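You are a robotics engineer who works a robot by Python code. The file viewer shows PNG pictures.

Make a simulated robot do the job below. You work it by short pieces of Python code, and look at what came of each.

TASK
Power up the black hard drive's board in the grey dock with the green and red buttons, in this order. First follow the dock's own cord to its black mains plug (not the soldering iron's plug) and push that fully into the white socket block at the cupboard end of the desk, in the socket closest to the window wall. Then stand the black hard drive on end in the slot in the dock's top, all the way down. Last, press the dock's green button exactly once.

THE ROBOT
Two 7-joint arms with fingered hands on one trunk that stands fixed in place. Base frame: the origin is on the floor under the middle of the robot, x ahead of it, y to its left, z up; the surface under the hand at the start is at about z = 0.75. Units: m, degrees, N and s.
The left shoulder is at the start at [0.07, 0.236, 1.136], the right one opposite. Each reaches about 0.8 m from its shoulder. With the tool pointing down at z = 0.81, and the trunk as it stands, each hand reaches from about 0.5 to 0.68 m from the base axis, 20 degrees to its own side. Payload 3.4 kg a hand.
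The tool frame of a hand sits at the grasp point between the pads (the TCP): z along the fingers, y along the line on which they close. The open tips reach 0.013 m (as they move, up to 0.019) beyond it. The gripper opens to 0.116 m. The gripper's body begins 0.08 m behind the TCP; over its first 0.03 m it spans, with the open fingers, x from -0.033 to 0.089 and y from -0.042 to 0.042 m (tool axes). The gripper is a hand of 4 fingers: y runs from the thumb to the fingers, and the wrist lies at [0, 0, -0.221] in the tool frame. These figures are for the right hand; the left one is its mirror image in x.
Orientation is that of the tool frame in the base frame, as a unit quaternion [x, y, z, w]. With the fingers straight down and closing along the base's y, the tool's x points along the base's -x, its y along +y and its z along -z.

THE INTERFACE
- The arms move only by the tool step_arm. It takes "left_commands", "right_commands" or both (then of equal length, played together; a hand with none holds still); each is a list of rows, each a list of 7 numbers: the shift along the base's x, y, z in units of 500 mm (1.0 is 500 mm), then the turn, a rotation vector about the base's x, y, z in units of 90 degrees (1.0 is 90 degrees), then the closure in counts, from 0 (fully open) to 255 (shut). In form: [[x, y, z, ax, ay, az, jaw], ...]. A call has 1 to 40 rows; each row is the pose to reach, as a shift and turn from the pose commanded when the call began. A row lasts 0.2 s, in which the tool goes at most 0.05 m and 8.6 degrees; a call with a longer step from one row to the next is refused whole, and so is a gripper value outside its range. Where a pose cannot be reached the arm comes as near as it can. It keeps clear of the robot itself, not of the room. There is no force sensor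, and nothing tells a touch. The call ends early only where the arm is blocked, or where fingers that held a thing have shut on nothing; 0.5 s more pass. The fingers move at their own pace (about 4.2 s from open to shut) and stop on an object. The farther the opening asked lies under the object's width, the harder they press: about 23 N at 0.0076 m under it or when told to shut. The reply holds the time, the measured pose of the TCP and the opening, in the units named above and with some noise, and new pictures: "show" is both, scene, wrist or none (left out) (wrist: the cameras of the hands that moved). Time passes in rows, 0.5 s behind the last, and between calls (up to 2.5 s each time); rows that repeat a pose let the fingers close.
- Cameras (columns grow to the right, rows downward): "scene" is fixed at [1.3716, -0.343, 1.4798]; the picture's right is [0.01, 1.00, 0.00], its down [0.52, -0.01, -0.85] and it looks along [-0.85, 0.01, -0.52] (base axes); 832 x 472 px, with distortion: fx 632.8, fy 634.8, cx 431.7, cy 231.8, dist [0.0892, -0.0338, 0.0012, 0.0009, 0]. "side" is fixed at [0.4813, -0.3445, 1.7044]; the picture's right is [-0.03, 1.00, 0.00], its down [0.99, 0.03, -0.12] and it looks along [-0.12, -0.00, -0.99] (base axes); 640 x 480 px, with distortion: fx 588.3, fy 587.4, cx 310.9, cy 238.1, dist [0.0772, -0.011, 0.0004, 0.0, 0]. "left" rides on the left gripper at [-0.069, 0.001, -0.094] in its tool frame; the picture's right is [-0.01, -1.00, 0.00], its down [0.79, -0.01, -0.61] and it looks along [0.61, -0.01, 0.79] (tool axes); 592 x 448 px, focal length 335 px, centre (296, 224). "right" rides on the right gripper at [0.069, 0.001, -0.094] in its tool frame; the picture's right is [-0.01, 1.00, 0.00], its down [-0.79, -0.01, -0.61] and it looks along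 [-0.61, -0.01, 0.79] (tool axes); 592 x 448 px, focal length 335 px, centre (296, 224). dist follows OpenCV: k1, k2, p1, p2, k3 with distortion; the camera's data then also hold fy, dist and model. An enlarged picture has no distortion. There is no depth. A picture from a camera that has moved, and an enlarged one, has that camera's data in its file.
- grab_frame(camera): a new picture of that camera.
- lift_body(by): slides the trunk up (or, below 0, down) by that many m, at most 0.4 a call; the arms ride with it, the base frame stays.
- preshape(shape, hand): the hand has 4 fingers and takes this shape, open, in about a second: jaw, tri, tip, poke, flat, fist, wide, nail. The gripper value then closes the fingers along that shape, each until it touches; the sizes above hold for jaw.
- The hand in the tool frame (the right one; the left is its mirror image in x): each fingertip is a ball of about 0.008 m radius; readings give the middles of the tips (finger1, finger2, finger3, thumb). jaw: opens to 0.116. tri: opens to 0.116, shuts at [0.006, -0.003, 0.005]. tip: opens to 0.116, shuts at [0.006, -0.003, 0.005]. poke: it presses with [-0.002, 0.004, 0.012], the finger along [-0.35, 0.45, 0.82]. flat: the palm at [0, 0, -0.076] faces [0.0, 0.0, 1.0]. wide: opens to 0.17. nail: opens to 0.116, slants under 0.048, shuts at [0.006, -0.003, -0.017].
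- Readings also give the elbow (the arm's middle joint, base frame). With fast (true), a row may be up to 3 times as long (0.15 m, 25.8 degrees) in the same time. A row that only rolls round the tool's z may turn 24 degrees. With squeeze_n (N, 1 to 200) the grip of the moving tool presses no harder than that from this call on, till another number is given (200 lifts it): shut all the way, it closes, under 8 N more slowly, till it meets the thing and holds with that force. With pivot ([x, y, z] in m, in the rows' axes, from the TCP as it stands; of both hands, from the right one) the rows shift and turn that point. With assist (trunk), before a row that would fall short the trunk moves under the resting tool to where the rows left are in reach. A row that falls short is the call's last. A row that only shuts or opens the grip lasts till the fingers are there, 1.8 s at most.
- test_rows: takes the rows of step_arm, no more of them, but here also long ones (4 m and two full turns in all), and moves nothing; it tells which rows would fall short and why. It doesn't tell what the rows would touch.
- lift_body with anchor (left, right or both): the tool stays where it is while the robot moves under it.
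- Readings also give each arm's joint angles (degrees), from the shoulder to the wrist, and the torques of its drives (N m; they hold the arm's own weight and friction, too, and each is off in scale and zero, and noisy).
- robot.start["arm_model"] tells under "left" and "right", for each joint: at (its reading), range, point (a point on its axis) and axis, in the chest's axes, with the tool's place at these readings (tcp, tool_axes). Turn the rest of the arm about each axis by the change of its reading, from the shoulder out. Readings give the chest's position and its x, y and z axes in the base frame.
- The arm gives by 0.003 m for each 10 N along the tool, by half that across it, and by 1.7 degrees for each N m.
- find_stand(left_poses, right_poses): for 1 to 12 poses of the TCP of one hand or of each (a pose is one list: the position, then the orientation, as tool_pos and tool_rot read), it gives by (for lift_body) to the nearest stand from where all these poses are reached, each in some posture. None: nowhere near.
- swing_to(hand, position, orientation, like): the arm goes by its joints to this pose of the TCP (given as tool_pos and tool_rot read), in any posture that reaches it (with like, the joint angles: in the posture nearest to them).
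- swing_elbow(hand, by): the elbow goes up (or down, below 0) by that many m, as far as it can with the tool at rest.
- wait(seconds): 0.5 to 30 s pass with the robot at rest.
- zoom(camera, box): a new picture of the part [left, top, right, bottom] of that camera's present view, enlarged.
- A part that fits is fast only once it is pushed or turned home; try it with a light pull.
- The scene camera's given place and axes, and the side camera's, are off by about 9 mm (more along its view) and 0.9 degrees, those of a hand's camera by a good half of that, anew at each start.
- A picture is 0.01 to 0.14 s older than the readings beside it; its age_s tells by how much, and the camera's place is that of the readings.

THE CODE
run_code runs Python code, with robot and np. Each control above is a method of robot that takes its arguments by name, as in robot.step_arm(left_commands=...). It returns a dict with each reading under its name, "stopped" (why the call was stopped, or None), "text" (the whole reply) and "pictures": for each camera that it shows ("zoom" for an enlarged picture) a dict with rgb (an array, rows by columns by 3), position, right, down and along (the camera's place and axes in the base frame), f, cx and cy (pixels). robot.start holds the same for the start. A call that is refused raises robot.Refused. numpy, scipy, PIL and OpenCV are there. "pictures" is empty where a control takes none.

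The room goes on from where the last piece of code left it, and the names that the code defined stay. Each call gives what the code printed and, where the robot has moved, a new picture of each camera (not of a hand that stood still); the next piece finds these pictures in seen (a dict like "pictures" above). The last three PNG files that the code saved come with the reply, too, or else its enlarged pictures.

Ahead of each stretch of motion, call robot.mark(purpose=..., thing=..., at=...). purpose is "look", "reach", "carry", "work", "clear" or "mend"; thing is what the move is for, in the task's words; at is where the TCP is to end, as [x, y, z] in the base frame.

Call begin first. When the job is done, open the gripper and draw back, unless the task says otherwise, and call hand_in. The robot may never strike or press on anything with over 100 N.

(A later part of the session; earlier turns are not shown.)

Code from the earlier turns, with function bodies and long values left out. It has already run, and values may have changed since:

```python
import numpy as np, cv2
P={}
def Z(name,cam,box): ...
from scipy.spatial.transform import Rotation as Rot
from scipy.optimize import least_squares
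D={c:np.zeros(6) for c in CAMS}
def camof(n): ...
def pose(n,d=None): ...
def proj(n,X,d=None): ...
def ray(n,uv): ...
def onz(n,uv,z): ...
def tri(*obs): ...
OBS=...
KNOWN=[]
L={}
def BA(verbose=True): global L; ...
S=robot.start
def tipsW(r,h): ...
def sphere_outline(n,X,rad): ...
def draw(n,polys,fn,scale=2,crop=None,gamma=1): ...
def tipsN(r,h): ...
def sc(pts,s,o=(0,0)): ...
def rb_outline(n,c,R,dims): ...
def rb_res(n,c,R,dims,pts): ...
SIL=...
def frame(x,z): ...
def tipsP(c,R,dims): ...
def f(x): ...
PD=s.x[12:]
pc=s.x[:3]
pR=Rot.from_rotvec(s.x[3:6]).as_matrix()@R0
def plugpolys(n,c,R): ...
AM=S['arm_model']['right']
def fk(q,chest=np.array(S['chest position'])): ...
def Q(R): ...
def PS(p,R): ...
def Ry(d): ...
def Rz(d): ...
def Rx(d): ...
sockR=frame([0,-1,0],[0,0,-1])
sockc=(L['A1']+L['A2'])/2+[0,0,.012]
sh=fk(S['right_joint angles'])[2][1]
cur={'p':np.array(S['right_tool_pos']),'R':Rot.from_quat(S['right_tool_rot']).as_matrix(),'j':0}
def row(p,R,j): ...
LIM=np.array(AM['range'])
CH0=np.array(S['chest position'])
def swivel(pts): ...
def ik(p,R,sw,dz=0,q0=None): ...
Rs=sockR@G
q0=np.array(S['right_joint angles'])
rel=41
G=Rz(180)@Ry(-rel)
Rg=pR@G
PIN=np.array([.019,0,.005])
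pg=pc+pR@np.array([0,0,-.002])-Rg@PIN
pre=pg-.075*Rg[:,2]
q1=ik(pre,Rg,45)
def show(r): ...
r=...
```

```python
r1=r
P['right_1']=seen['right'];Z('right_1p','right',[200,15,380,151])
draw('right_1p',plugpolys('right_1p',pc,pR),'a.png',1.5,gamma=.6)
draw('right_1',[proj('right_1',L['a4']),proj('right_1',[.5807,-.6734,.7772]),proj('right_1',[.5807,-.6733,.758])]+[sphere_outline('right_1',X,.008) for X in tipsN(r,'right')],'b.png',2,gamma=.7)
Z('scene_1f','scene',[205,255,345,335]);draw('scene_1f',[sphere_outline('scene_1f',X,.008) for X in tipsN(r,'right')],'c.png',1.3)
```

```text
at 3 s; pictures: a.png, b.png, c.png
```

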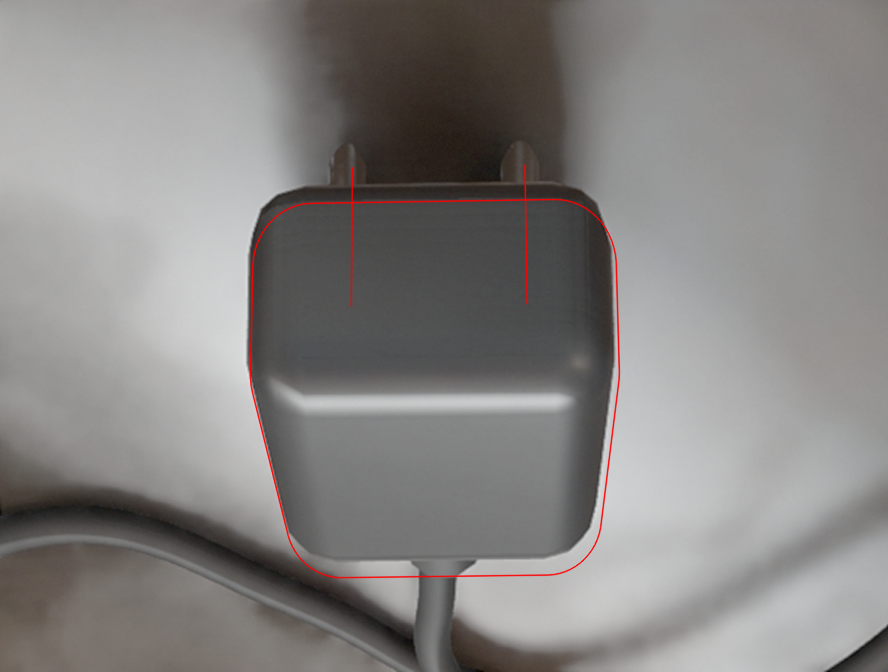

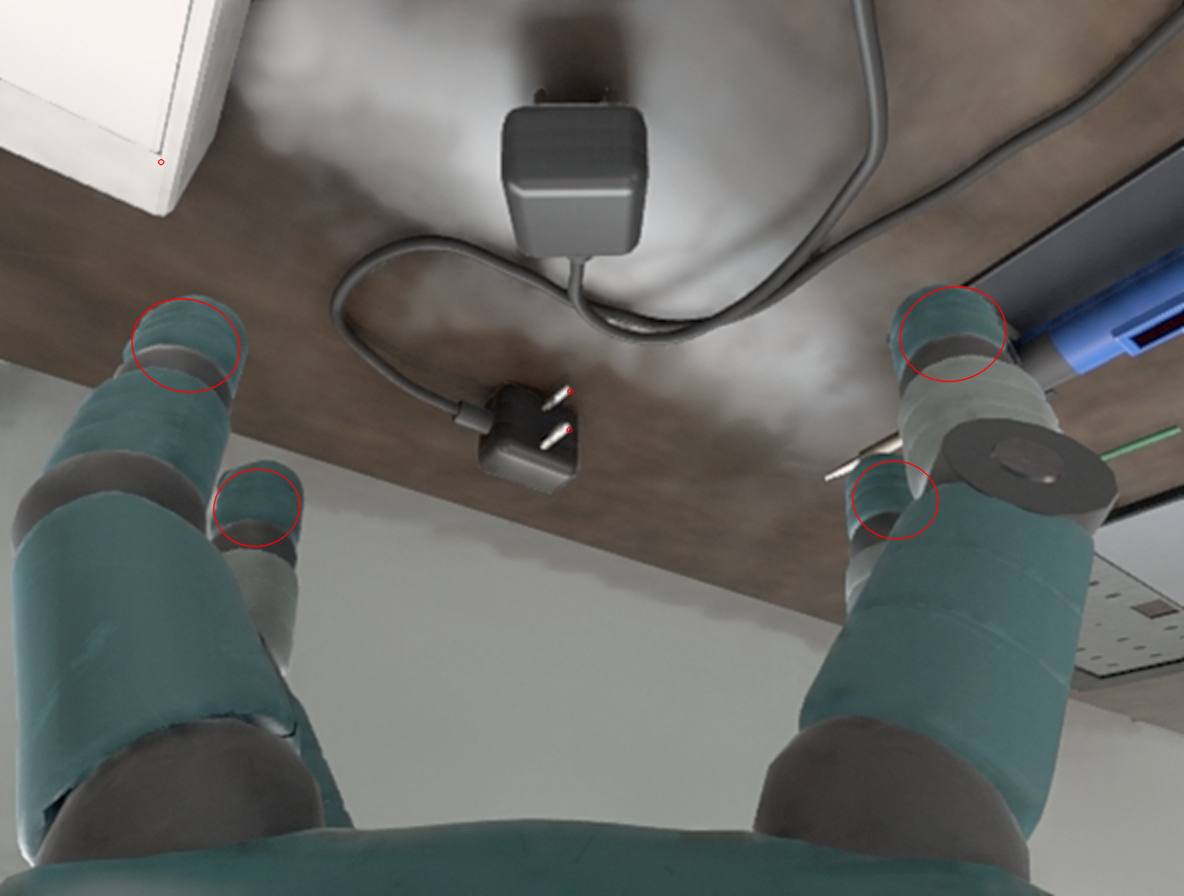

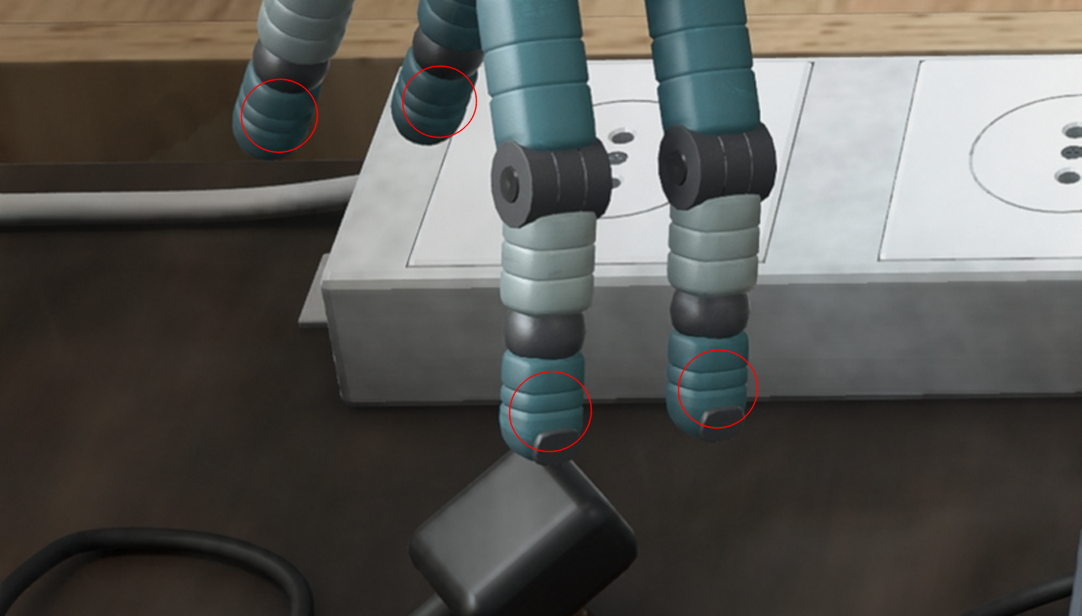

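```python
OBS['right_1']=dict(a4=tuple(sc((160,154),2)),q1=tuple(sc((568,424),2)),q2=tuple(sc((569,386),2)))
OBS['side_q']=dict(q1=tuple(sc((628,421),1.5)),q2=tuple(sc((679,409),1.5)))
OBS['scene_q']=dict(q1=tuple(sc((790,323),1.5)),q2=tuple(sc((816,430),1.5)))
OBS['right_1p']=dict(p1=tuple(sc((349,146),1.5)),p2=tuple(sc((521,144),1.5)))
OBS['right_p2']=dict(p1=tuple(sc((519,109),1.5)),p2=tuple(sc((651,224),1.5)))
OBS['scene_p2']=dict(p2=tuple(sc((759,491),1.5)))
t1=tipsN(r1,'right')
for i,uv in enumerate([(707,400),(541,424),(272,121),(429,107)]): KNOWN.append(('scene_1f',t1[i],sc(uv,1.3),2))
BA()
SIL['right_1p']=sc([(249,260),(247,340),(256,400),(287,525),(310,555),(360,560),(520,558),(565,552),(592,522),(608,410),(614,340),(611,250),(599,203),(560,183),(440,183),(305,186),(263,206)],1.5)
def fitplug(sil,c0,R0,tips=[]):
    def f(x):
        c=c0+x[:3];R=Rot.from_rotvec(x[3:6]).as_matrix()@R0;t=tipsP(c,R,PD)
        return np.concatenate([rb_res(n,c,R,PD,p) for n,p in sil.items()]+[proj(n,t[i])[0]-uv for n,i,uv in tips])
    s=least_squares(f,np.zeros(6),x_scale=.001);print('rms',np.sqrt(np.mean(s.fun**2)))
    return c0+s.x[:3],Rot.from_rotvec(s.x[3:6]).as_matrix()@R0
pc2,pR2=fitplug(SIL,pc,pR);print(pc2-pc,pR2)
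```

```text
side [-4.0204  9.1337 -9.2201] [ 0.1322  0.3651 -0.0668]
scene [5.3005 3.9947 6.2008] [-0.0293  0.5846  0.2985]
right [ 5.6878  0.3939 -8.0095] [-0.0633 -0.136   0.4206]
left [ 5.3978  1.0756 -2.198 ] [-0.0376  0.2937  0.0639]
side_s rms 0.47
scene_s rms 0.26
right_s rms 0.37
side_d rms 0.35
scene_d rms 0.27
right_d rms 0.34
side_h rms 0.25
scene_h rms 0.21
left_h rms 0.15
right_h rms 0.48
right_1 rms 1.01
side_q rms 0.17
scene_q rms 0.25
right_1p rms 0.29
right_p2 rms 0.36
scene_p2 rms 0.23
Kscene_fr rms 3.71
Kscene_fl rms 0.94
Kside_fl rms 2.32
Kright_0 rms 2.38
Kscene_1f rms 2.95
A0 [ 0.3953 -0.5852  0.7906] [0.382  0.3375 0.5412]
A1 [ 0.3855 -0.5855  0.7901] [0.3808 0.3451 0.4689]
A2 [ 0.4046 -0.5856  0.7901] [0.3761 0.3298 0.4662]
B0 [ 0.3952 -0.4755  0.7904] [0.4188 0.2922 0.5182]
B1 [ 0.3857 -0.4757  0.7901] [0.4181 0.2925 0.462 ]
B2 [ 0.4046 -0.4756  0.7901] [0.4144 0.2889 0.4593]
a1 [ 0.3534 -0.627   0.7895] [0.37   0.3979 0.4666]
a2 [ 0.3534 -0.5435  0.7896] [0.3933 0.3434 0.4608]
a3 [ 0.4368 -0.5436  0.7896] [0.3827 0.299  0.4502]
a4 [ 0.4374 -0.6266  0.7896] [0.4186 0.3706 0.4619]
b1 [ 0.3534 -0.5171  0.7896] [0.4039 0.3325 0.4587]
b2 [ 0.3536 -0.4336  0.7896] [0.4744 0.3043 0.4555]
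b3 [ 0.4368 -0.4336  0.7896] [0.439  0.2711 0.4452]
b4 [ 0.4368 -0.5169  0.7896] [0.3904 0.2933 0.4482]
d1 [ 0.5072 -0.4245  0.7924] [0.3838 0.2358 0.4319]
d2 [ 0.5072 -0.4035  0.7924] [0.3967 0.2404 0.4316]
d3 [ 0.5733 -0.4035  0.7924] [0.3988 0.2689 0.4473]
d4 [ 0.5732 -0.4246  0.7922] [0.3846 0.2671 0.448 ]
green [ 0.5723 -0.3875  0.7944] [0.4099 0.2679 0.4548]
p1 [ 0.5104 -0.5816  0.7497] [0.4007 0.3424 0.7913]
p2 [ 0.5254 -0.5702  0.7504] [0.3134 0.2416 0.4767]
q1 [ 0.5798 -0.6712  0.7781] [0.3476 0.3261 0.5364]
q2 [ 0.5798 -0.6711  0.7591] [0.3609 0.324  0.5553]
red [ 0.5082 -0.3875  0.7944] [0.4067 0.2362 0.4393]
s1 [ 0.4559 -0.2497  0.7597] [0.6    0.2581 0.4802]
s2 [ 0.4469 -0.1581  0.7597] [0.6572 0.301  0.4669]
s3 [ 0.509  -0.1516  0.7597] [0.6632 0.3099 0.4914]
t1 [ 0.5044 -0.4428  0.7923] [0.3735 0.2417 0.4319]
t2 [ 0.5044 -0.4316  0.7922] [0.381  0.2377 0.4319]
t3 [ 0.5761 -0.4316  0.7923] [0.3807 0.2699 0.4473]
t4 [ 0.5762 -0.443   0.7922] [0.3758 0.2687 0.4478]
tab [ 0.3953 -0.4154  0.7542] [0.5107 0.298  0.5631]
w1 [ 0.4595 -0.2171  0.7596] [0.6171 0.2643 0.4808]
w2 [ 0.4927 -0.2409  0.7596] [0.5925 0.267  0.487 ]
w3 [ 0.5159 -0.2409  0.7596] [0.584  0.2728 0.4874]
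rms 1.3783767993868343
[-0.0006  0.0018  0.001 ] [[ 0.5425 -0.8037 -0.2445]
 [-0.7299 -0.595   0.3365]
 [-0.4159 -0.0041 -0.9094]]
at 3 s; pictures: none, as the robot has not moved
```

```python
pc,pR=pc2,pR2
from scipy.spatial.transform import Slerp
def J(w): return float(np.clip(255*(1-w/.116),0,255))
def seg(a,b,n,ease=True):
    out=[];rv=Rot.from_matrix(b[1]@a[1].T).as_rotvec()
    for i in range(1,n+1):
        t=i/n;s=(t*t*(3-2*t)*.6+.4*t) if ease else t
        out.append((a[0]+(np.array(b[0])-a[0])*s,Rot.from_rotvec(rv*s).as_matrix()@a[1],a[2]+(b[2]-a[2])*t))
    return out
def now(): return (cur['p'],cur['R'],cur['j'])
def play(W,test=False,**kw):
    rows=[row(*w) for w in W]
    if test: t=robot.test_rows(right_commands=rows);print(t['text']);return t
    r=robot.step_arm(right_commands=rows,**kw)
    cur.update(p=np.array(W[-1][0]),R=W[-1][1],j=W[-1][2]);show(r)
    if r['stopped']: print(r['text'])
    return r
Rg=pR@G;pg=pc+pR@np.array([0,0,-.002])-Rg@PIN
W=seg(now(),(pg-.008*Rg[:,2],Rg,J(.054)),11)
t=play(W,True)
if 'every row is in reach' in t['text']: r=play(W)
```

```text
every row is in reach
right fingertips at the last pose, as now bent (base frame): [[0.577, -0.545, 0.787], [0.598, -0.574, 0.798], [0.492, -0.652, 0.797], [0.471, -0.623, 0.786]]
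stopped None t 6.2
right_tool_pos [0.5326, -0.5973, 0.7975]
right_gripper_width 0.0474
right_fingertips [[0.0194, 0.0321, 0.0034], [-0.0189, 0.0323, 0.005], [-0.0196, -0.0325, 0.0039], [0.0188, -0.0299, 0.003]]
right_joint angles [37.7, 46.5, -10.1, 55.5, 33.2, -82.2, -54.7]
right_joint torques [8.09, 5.38, 3.57, 5.56, -0.18, 0.13, -0.09]
right_elbow [0.2089, -0.4322, 1.0034]
chest position [0.0031, -0.0027, 1.1364]
err mm [-0.9503  0.0677  0.7666] deg [-0.1838  0.0131 -0.096 ]
{"right joints allow a turn about the tool's z of": [260.0, -120.0]}
at 6 s; pictures: scene, right, side
```

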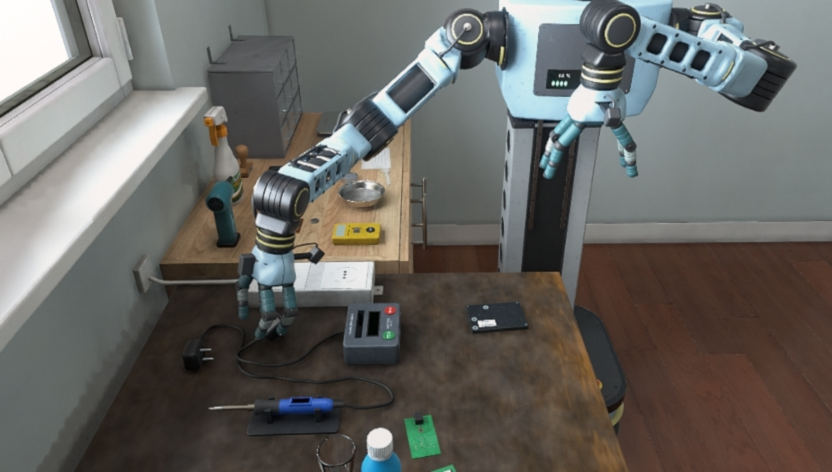

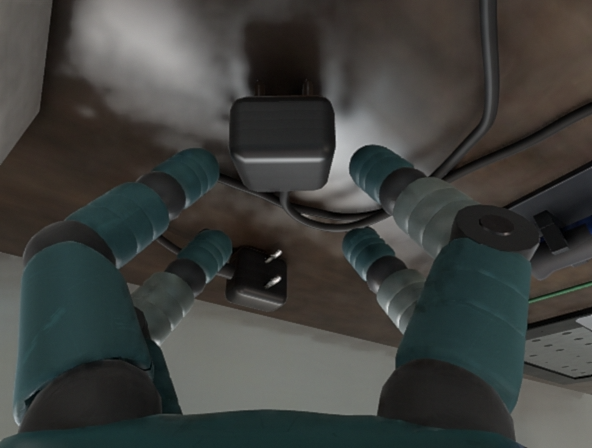

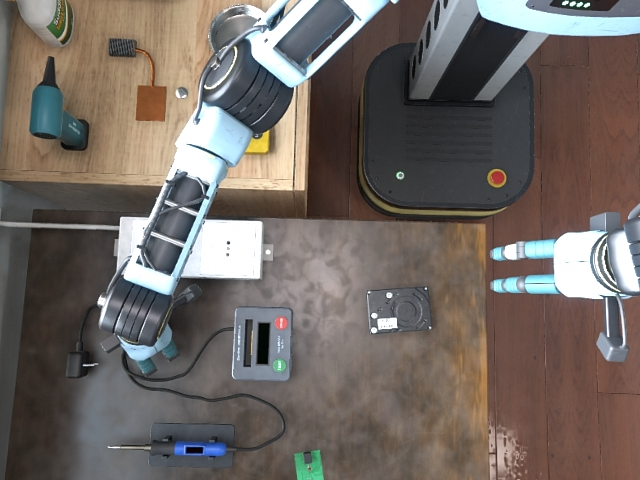

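```python
r2=r
Z('right_2p','right',[160,60,410,249]);Z('scene_2p','scene',[220,290,324,349])
print(robot.grab_frame(camera='right')['text'])
for n,fn in (('right_2p','a.png'),('scene_2p','b.png')):
    draw(n,plugpolys(n,pc,pR)+[sphere_outline(n,X,.008) for X in tipsW(r,'right')],fn,1.5,gamma=.6)
print((tipsW(r,'right')-pc)@pR)
```

```text
taken
[[-0.0074 -0.0314 -0.0094]
 [ 0.0225 -0.0315 -0.0333]
 [ 0.0222  0.0332 -0.0347]
 [-0.0073  0.0306 -0.0101]]
at 6 s; pictures: a.png, b.png
```

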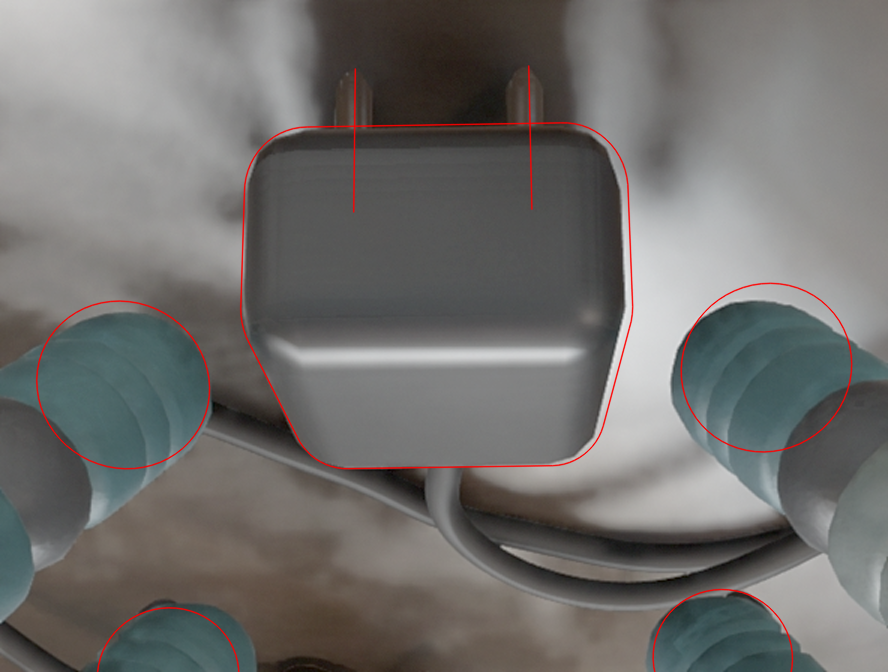

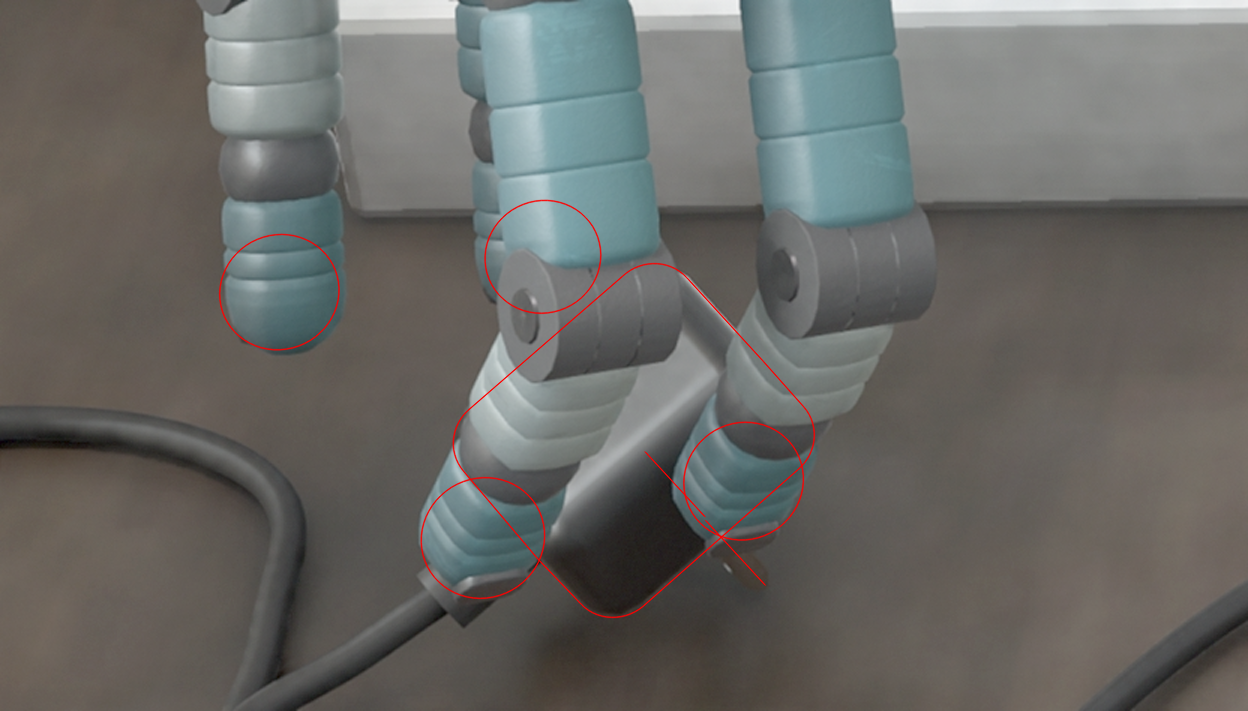

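```python
pg=cur['p']+pR@np.array([.007,0.0003,.0082])
W=seg(now(),(pg,Rg,cur['j']),3)+[(pg,Rg,cur['j']),(pg,Rg,J(.024)),(pg,Rg,J(.024))]
r=play(W)
Z('right_3p','right',[160,60,410,249]);Z('scene_3p','scene',[220,290,324,349])
for n,fn in (('right_3p','a.png'),('scene_3p','b.png')):
    draw(n,plugpolys(n,pc,pR)+[sphere_outline(n,X,.008) for X in tipsW(r,'right')],fn,1.5,gamma=.6)
print((tipsW(r,'right')-pc)@pR)
```

```text
stopped None t 8.8
right_tool_pos [0.5353, -0.5992, 0.7875]
right_gripper_width 0.027
right_fingertips [[0.0189, 0.0241, 0.0041], [-0.0188, 0.0055, -0.0012], [-0.0188, -0.0063, -0.0012], [0.0188, -0.0218, 0.0041]]
right_joint angles [38.4, 45.7, -10.6, 52.8, 32.6, -80.2, -55.4]
right_joint torques [8.58, 5.73, 3.55, 5.78, -0.2, 0.14, -0.13]
right_elbow [0.2104, -0.4273, 0.9994]
chest position [0.0032, -0.0028, 1.1364]
err mm [0.1977 0.6961 1.1362] deg [-0.1838  0.0131 -0.096 ]
{"right joints allow a turn about the tool's z of": [250.0, -120.0]}
[[ 0.0005 -0.0244 -0.0014]
 [ 0.0253 -0.0058 -0.0302]
 [ 0.0253  0.006  -0.0302]
 [ 0.0004  0.0215 -0.0015]]
at 9 s; pictures: scene, right, side, a.png, b.png
```

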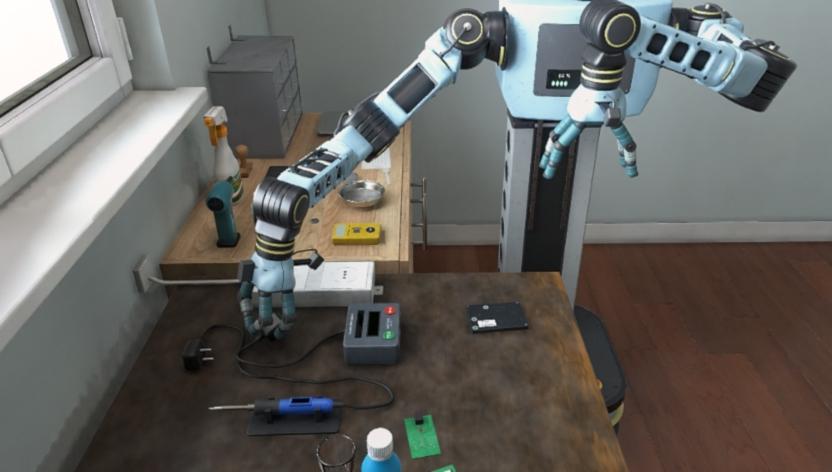

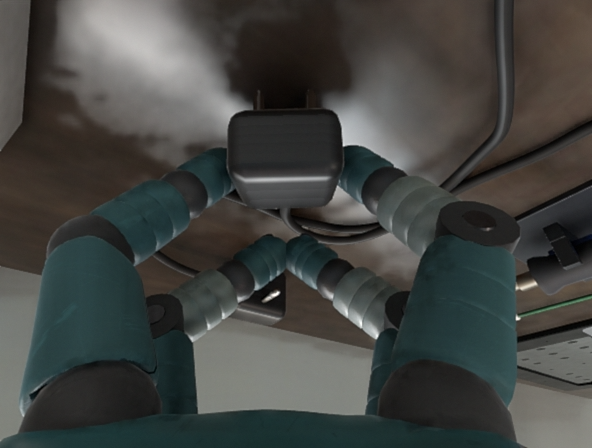

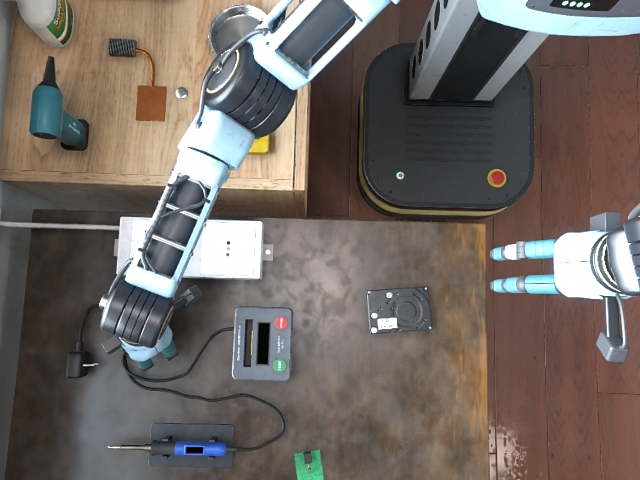

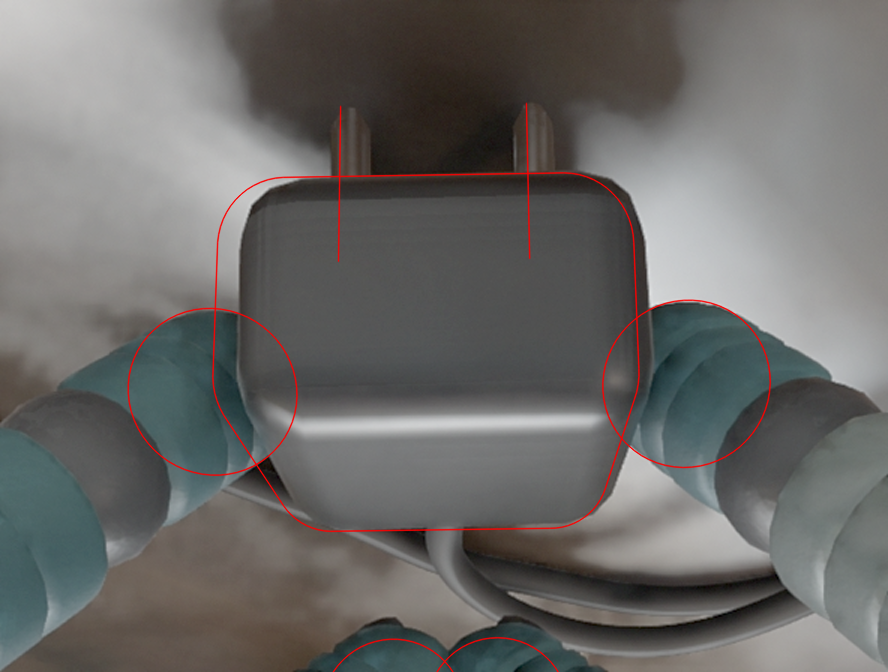

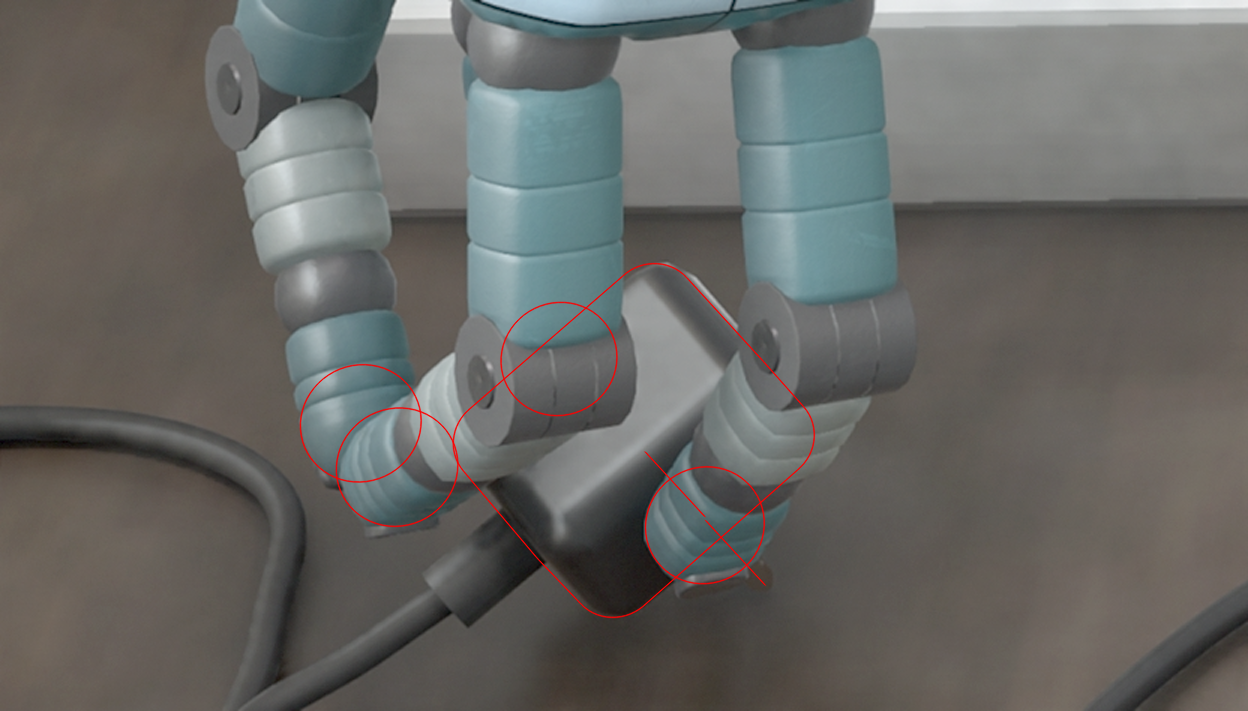

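```python
r3=r
pc3=pc+pR@np.array([0,-.0014,0])
Hc=cur['R'].T@(pc3-cur['p']);HR=cur['R'].T@pR   # plug in the commanded tool frame
def bez(pts,t):
    pts=[np.array(p,float) for p in pts]
    while len(pts)>1: pts=[a+(b-a)*t for a,b in zip(pts,pts[1:])]
    return pts[0]
def ss(t): t=np.clip(t,0,1);return t*t*(3-2*t)
A=(L['A1']+L['A2'])/2;hov=A+[0,0,.029+.009]
rv=Rot.from_matrix(sockR@pR.T).as_rotvec();W=[];N=18
for i in range(1,N+1):
    t=i/N;s=.6*ss(t)+.4*t
    c=bez([pc3,pc3+[0,0,.075],hov+[.06,0,.015],hov],s);Rp=Rot.from_rotvec(rv*ss((t-.1)/.9)).as_matrix()@pR
    Rt=Rp@HR.T;W.append((c-Rt@Hc,Rt,cur['j']))
    if i%3==0: print(c,'cam',W[-1][0]+Rt@np.array([.089,0,-.08]))
t=play(W,True)
if 'every row is in reach' in t['text']:
    robot.mark(purpose='carry',thing="the dock's black mains plug",at=[float(a) for a in W[-1][0]])
    r=play(W)
```

```text
[ 0.5231 -0.5842  0.7991] cam [ 0.4687 -0.5124  0.8594]
[ 0.5099 -0.5844  0.8229] cam [ 0.4616 -0.5041  0.8774]
[ 0.4828 -0.5848  0.8364] cam [ 0.4465 -0.4927  0.8804]
[ 0.4478 -0.5853  0.8377] cam [ 0.4267 -0.4839  0.8697]
[ 0.4154 -0.5855  0.8328] cam [ 0.4079 -0.4797  0.8549]
[ 0.3951 -0.5855  0.8281] cam [ 0.3934 -0.4787  0.8462]
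every row is in reach
right fingertips at the last pose, as now bent (base frame): [[0.417, -0.587, 0.829], [0.399, -0.612, 0.857], [0.387, -0.612, 0.857], [0.371, -0.587, 0.829]]
stopped None t 13.0
right_tool_pos [0.3917, -0.5971, 0.8448]
right_gripper_width 0.027
right_fingertips [[0.0193, 0.0235, 0.0049], [-0.0184, 0.01, -0.0002], [-0.0193, -0.0103, 0.0], [0.0193, -0.0228, 0.005]]
right_joint angles [-3.9, 54.5, 7.3, 103.1, 13.8, -101.4, -1.4]
right_joint torques [4.79, 6.76, 5.59, 4.05, -0.8, -0.33, -0.08]
right_elbow [0.0877, -0.4606, 0.9813]
chest position [0.0028, -0.0026, 1.1363]
err mm [-1.6856  1.2496  0.5901] deg [0.0301 0.1043 0.0475]
{"right joints allow a turn about the tool's z of": [240.0, -190.0]}
at 13 s; pictures: scene, right, side
```

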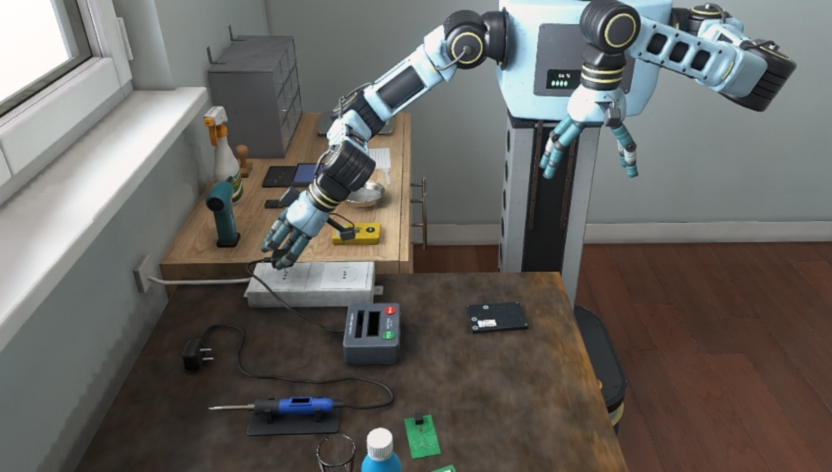

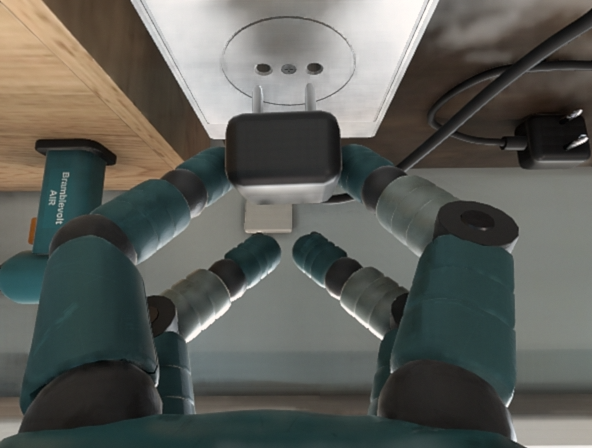

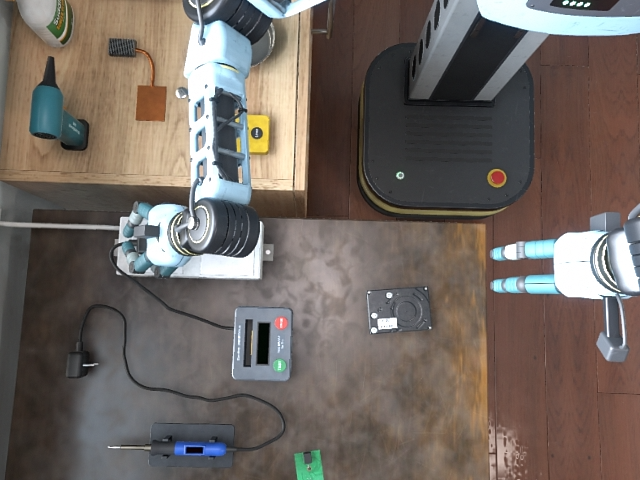

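```python
r4=r
Z('right_4p','right',[180,50,390,209]);Z('scene_4p','scene',[235,235,339,294])
for n,fn in (('right_4p','a.png'),('scene_4p','b.png')):
    draw(n,[proj(n,L['A1']),proj(n,L['A2'])],fn,2 if n[0]=='r' else 1.5,gamma=.7)
```

```text
at 13 s; pictures: a.png, b.png
```

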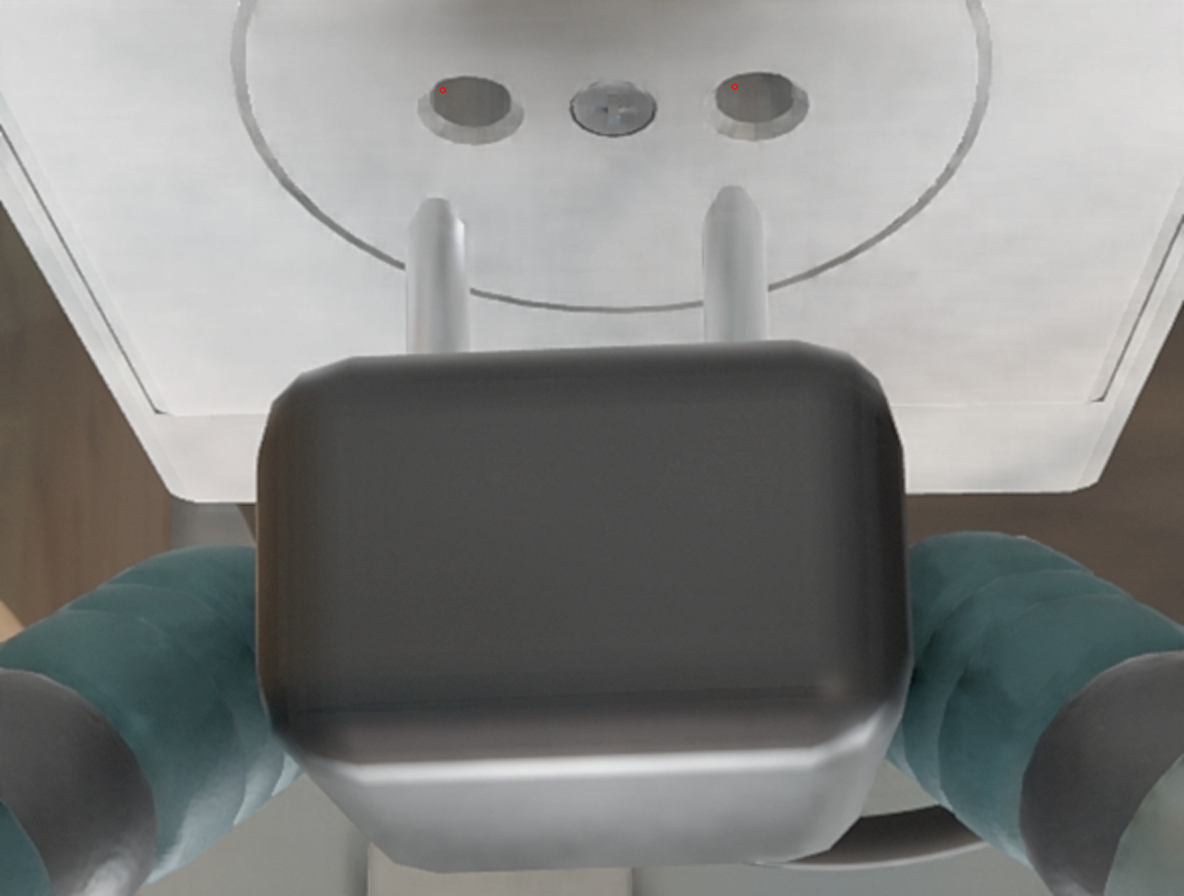

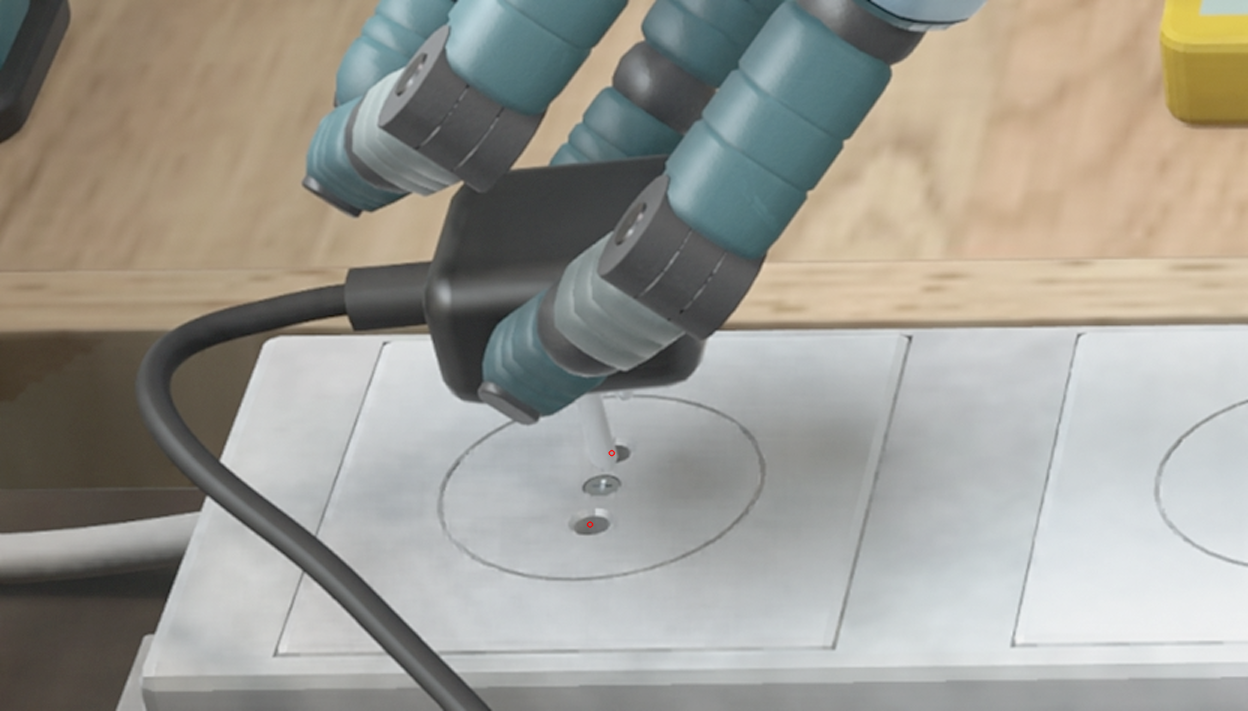

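```python
def repose(n,pts,st=.0015,sr=.3,sig=1.):
    # refit this one picture's camera to fixed landmarks; stored under name+'r'
    c,R=pose(n);base=dict(P[n]);d0=D[camof(n)]
    def f(x): return np.r_[np.concatenate([proj(n,X,d0+x)[0]-uv for X,uv in pts])/sig,x[:3]/st,x[3:]/np.radians(sr)]
    s=least_squares(f,np.zeros(6),x_scale=.001);c2,R2=pose(n,d0+s.x)
    print('repose',n,'dc',(c2-c)*1000,'dr',np.degrees(Rot.from_matrix(R2@R.T).as_rotvec()),'res',s.fun[:-6].round(1))
    Rn=R2@Rot.from_rotvec(d0[3:]).as_matrix().T
    base.update(position=c2-Rn@d0[:3],right=Rn[:,0],down=Rn[:,1],along=Rn[:,2]);P[n+'r']=base;return n+'r'
n=repose('right_4p',[(L['A1'],sc((470.5,109),2)),(L['A2'],sc((756,105.5),2)),(L['a1'],sc((160,413),2)),(L['a4'],sc((1102,401),2))],sig=1.5)
sil={n:sc([(257,470),(256,560),(257,660),(272,730),(330,800),(390,858),(440,871),(600,868),(740,863),(810,852),(855,825),(895,740),(912,660),(909,560),(903,450),(880,385),(845,352),(795,340),(600,346),(360,357),(305,373),(272,403)],2),
'scene_4p':sc([(425,300),(432,262),(450,205),(462,188),(520,169),(600,162),(660,156),(440,370),(455,394),(475,401),(620,390),(680,383),(698,368),(703,345)],1.5)}
tp=[(n,0,sc((435,201),2)),(n,1,sc((732,189),2)),('scene_4p',1,sc((603,470),1.5)),('scene_4p',0,sc((626,398),1.5))]
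c4,R4=fitplug(sil,hov,sockR,tp)
print(c4-A,np.degrees(Rot.from_matrix(R4@sockR.T).as_rotvec()),[t-L[k] for t,k in zip(tipsP(c4,R4,PD),('A1','A2'))])
print(tri((n,tp[0][2]),('scene_4p',tp[3][2]))[0]-L['A1'],tri((n,tp[1][2]),('scene_4p',tp[2][2]))[0]-L['A2'])
draw(n,plugpolys(n,c4,R4),'a.png',1.5,gamma=.7);draw('scene_4p',plugpolys('scene_4p',c4,R4),'b.png',3,crop=[220,80,520,400],gamma=1)
draw('scene_4p',[],'c.png',7,crop=[350,245,450,365],gamma=3)
```

```text
repose right_4p dc [-1.3887  3.0321  1.1121] dr [0.1199 0.115  0.034 ] res [-0.1 -0.  -0.4  0.2 -0.7  0.   1.2 -0.2]
rms 1.220592857829769
[-0.0012  0.0008  0.0381] [5.3348 1.0891 0.7453] [array([-0.0017,  0.0032,  0.0093]), array([-0.0018,  0.0035,  0.0089])]
[-0.0019  0.003   0.0089] [-0.0019  0.0029  0.0085]
at 13 s; pictures: a.png, b.png, c.png
```

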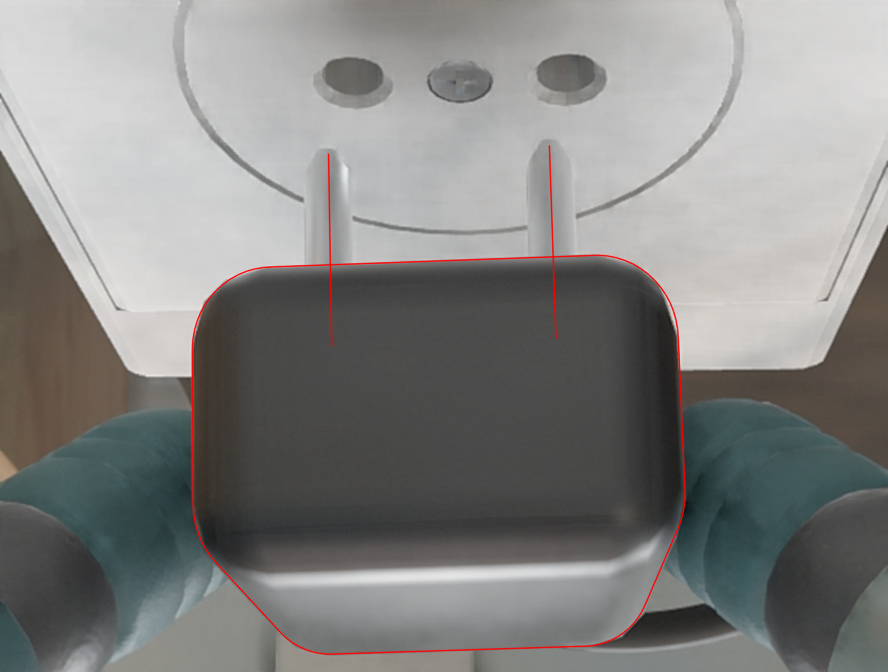

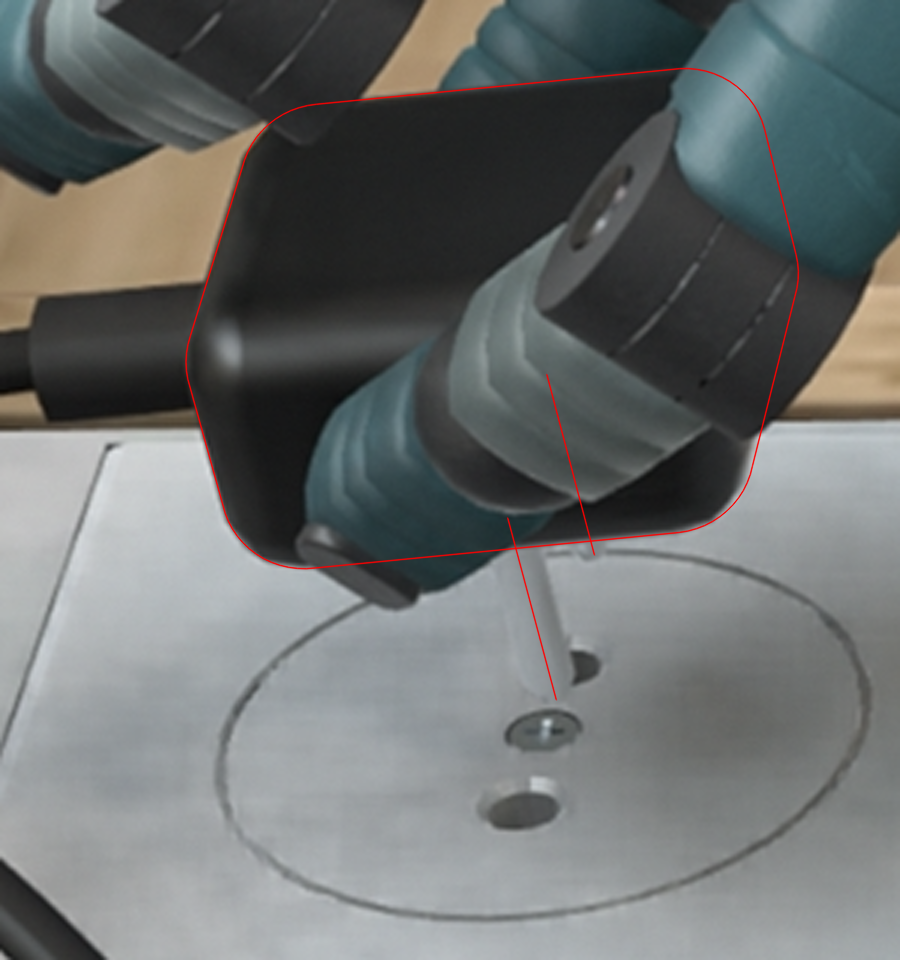

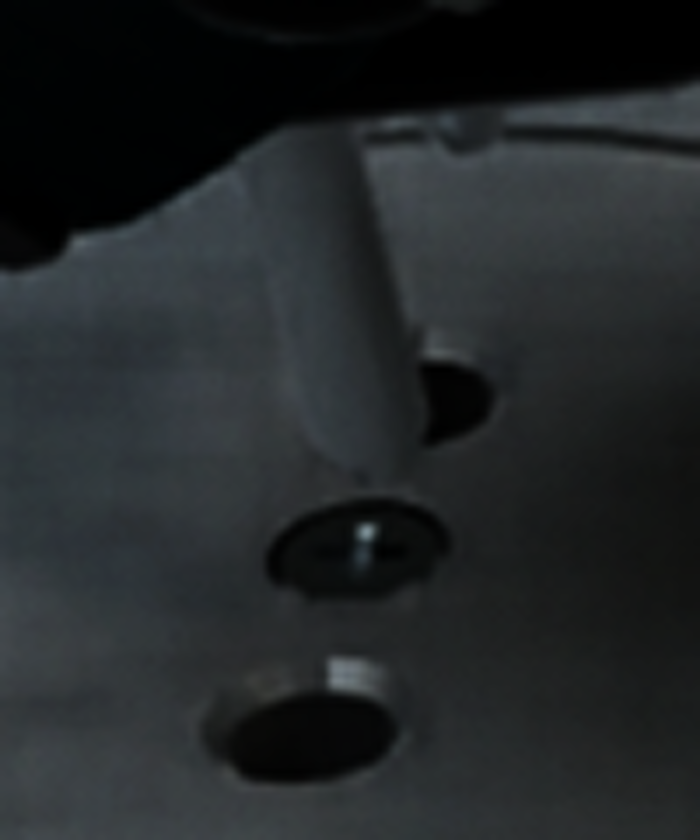

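```python
dR=sockR@R4.T
c_t=A+[0,.0003,.029+.0005]
Rt=dR@cur['R'];pt=c_t+dR@(cur['p']-c4)
robot.mark(purpose='carry',thing="the dock's black mains plug",at=[float(a) for a in pt])
r=play(seg(now(),(pt,Rt,cur['j']),4));r5=r
Z('right_5p','right',[180,50,390,209]);Z('scene_5p','scene',[235,235,339,294])
for n,fn in (('right_5p','a.png'),('scene_5p','b.png')):
    draw(n,[proj(n,L['A1']),proj(n,L['A2'])] if n[0]=='s' else [],fn,2 if n[0]=='r' else 1.5,gamma=1)
```

```text
stopped None t 14.5
right_tool_pos [0.3943, -0.5966, 0.8359]
right_gripper_width 0.0268
right_fingertips [[0.0193, 0.0235, 0.0049], [-0.0189, 0.0089, 0.0002], [-0.0188, -0.009, 0.0006], [0.0193, -0.0228, 0.005]]
right_joint angles [-4.2, 54.0, 3.4, 103.1, 8.0, -100.2, 2.6]
right_joint torques [5.22, 6.89, 5.19, 3.81, -0.88, -0.38, -0.06]
right_elbow [0.0856, -0.457, 0.9772]
chest position [0.0027, -0.0026, 1.1364]
err mm [ 0.2435  0.7236 -0.8597] deg [0.279  0.2481 0.0997]
{"right joints allow a turn about the tool's z of": [230.0, -200.0]}
at 15 s; pictures: scene, right, side, a.png, b.png
```

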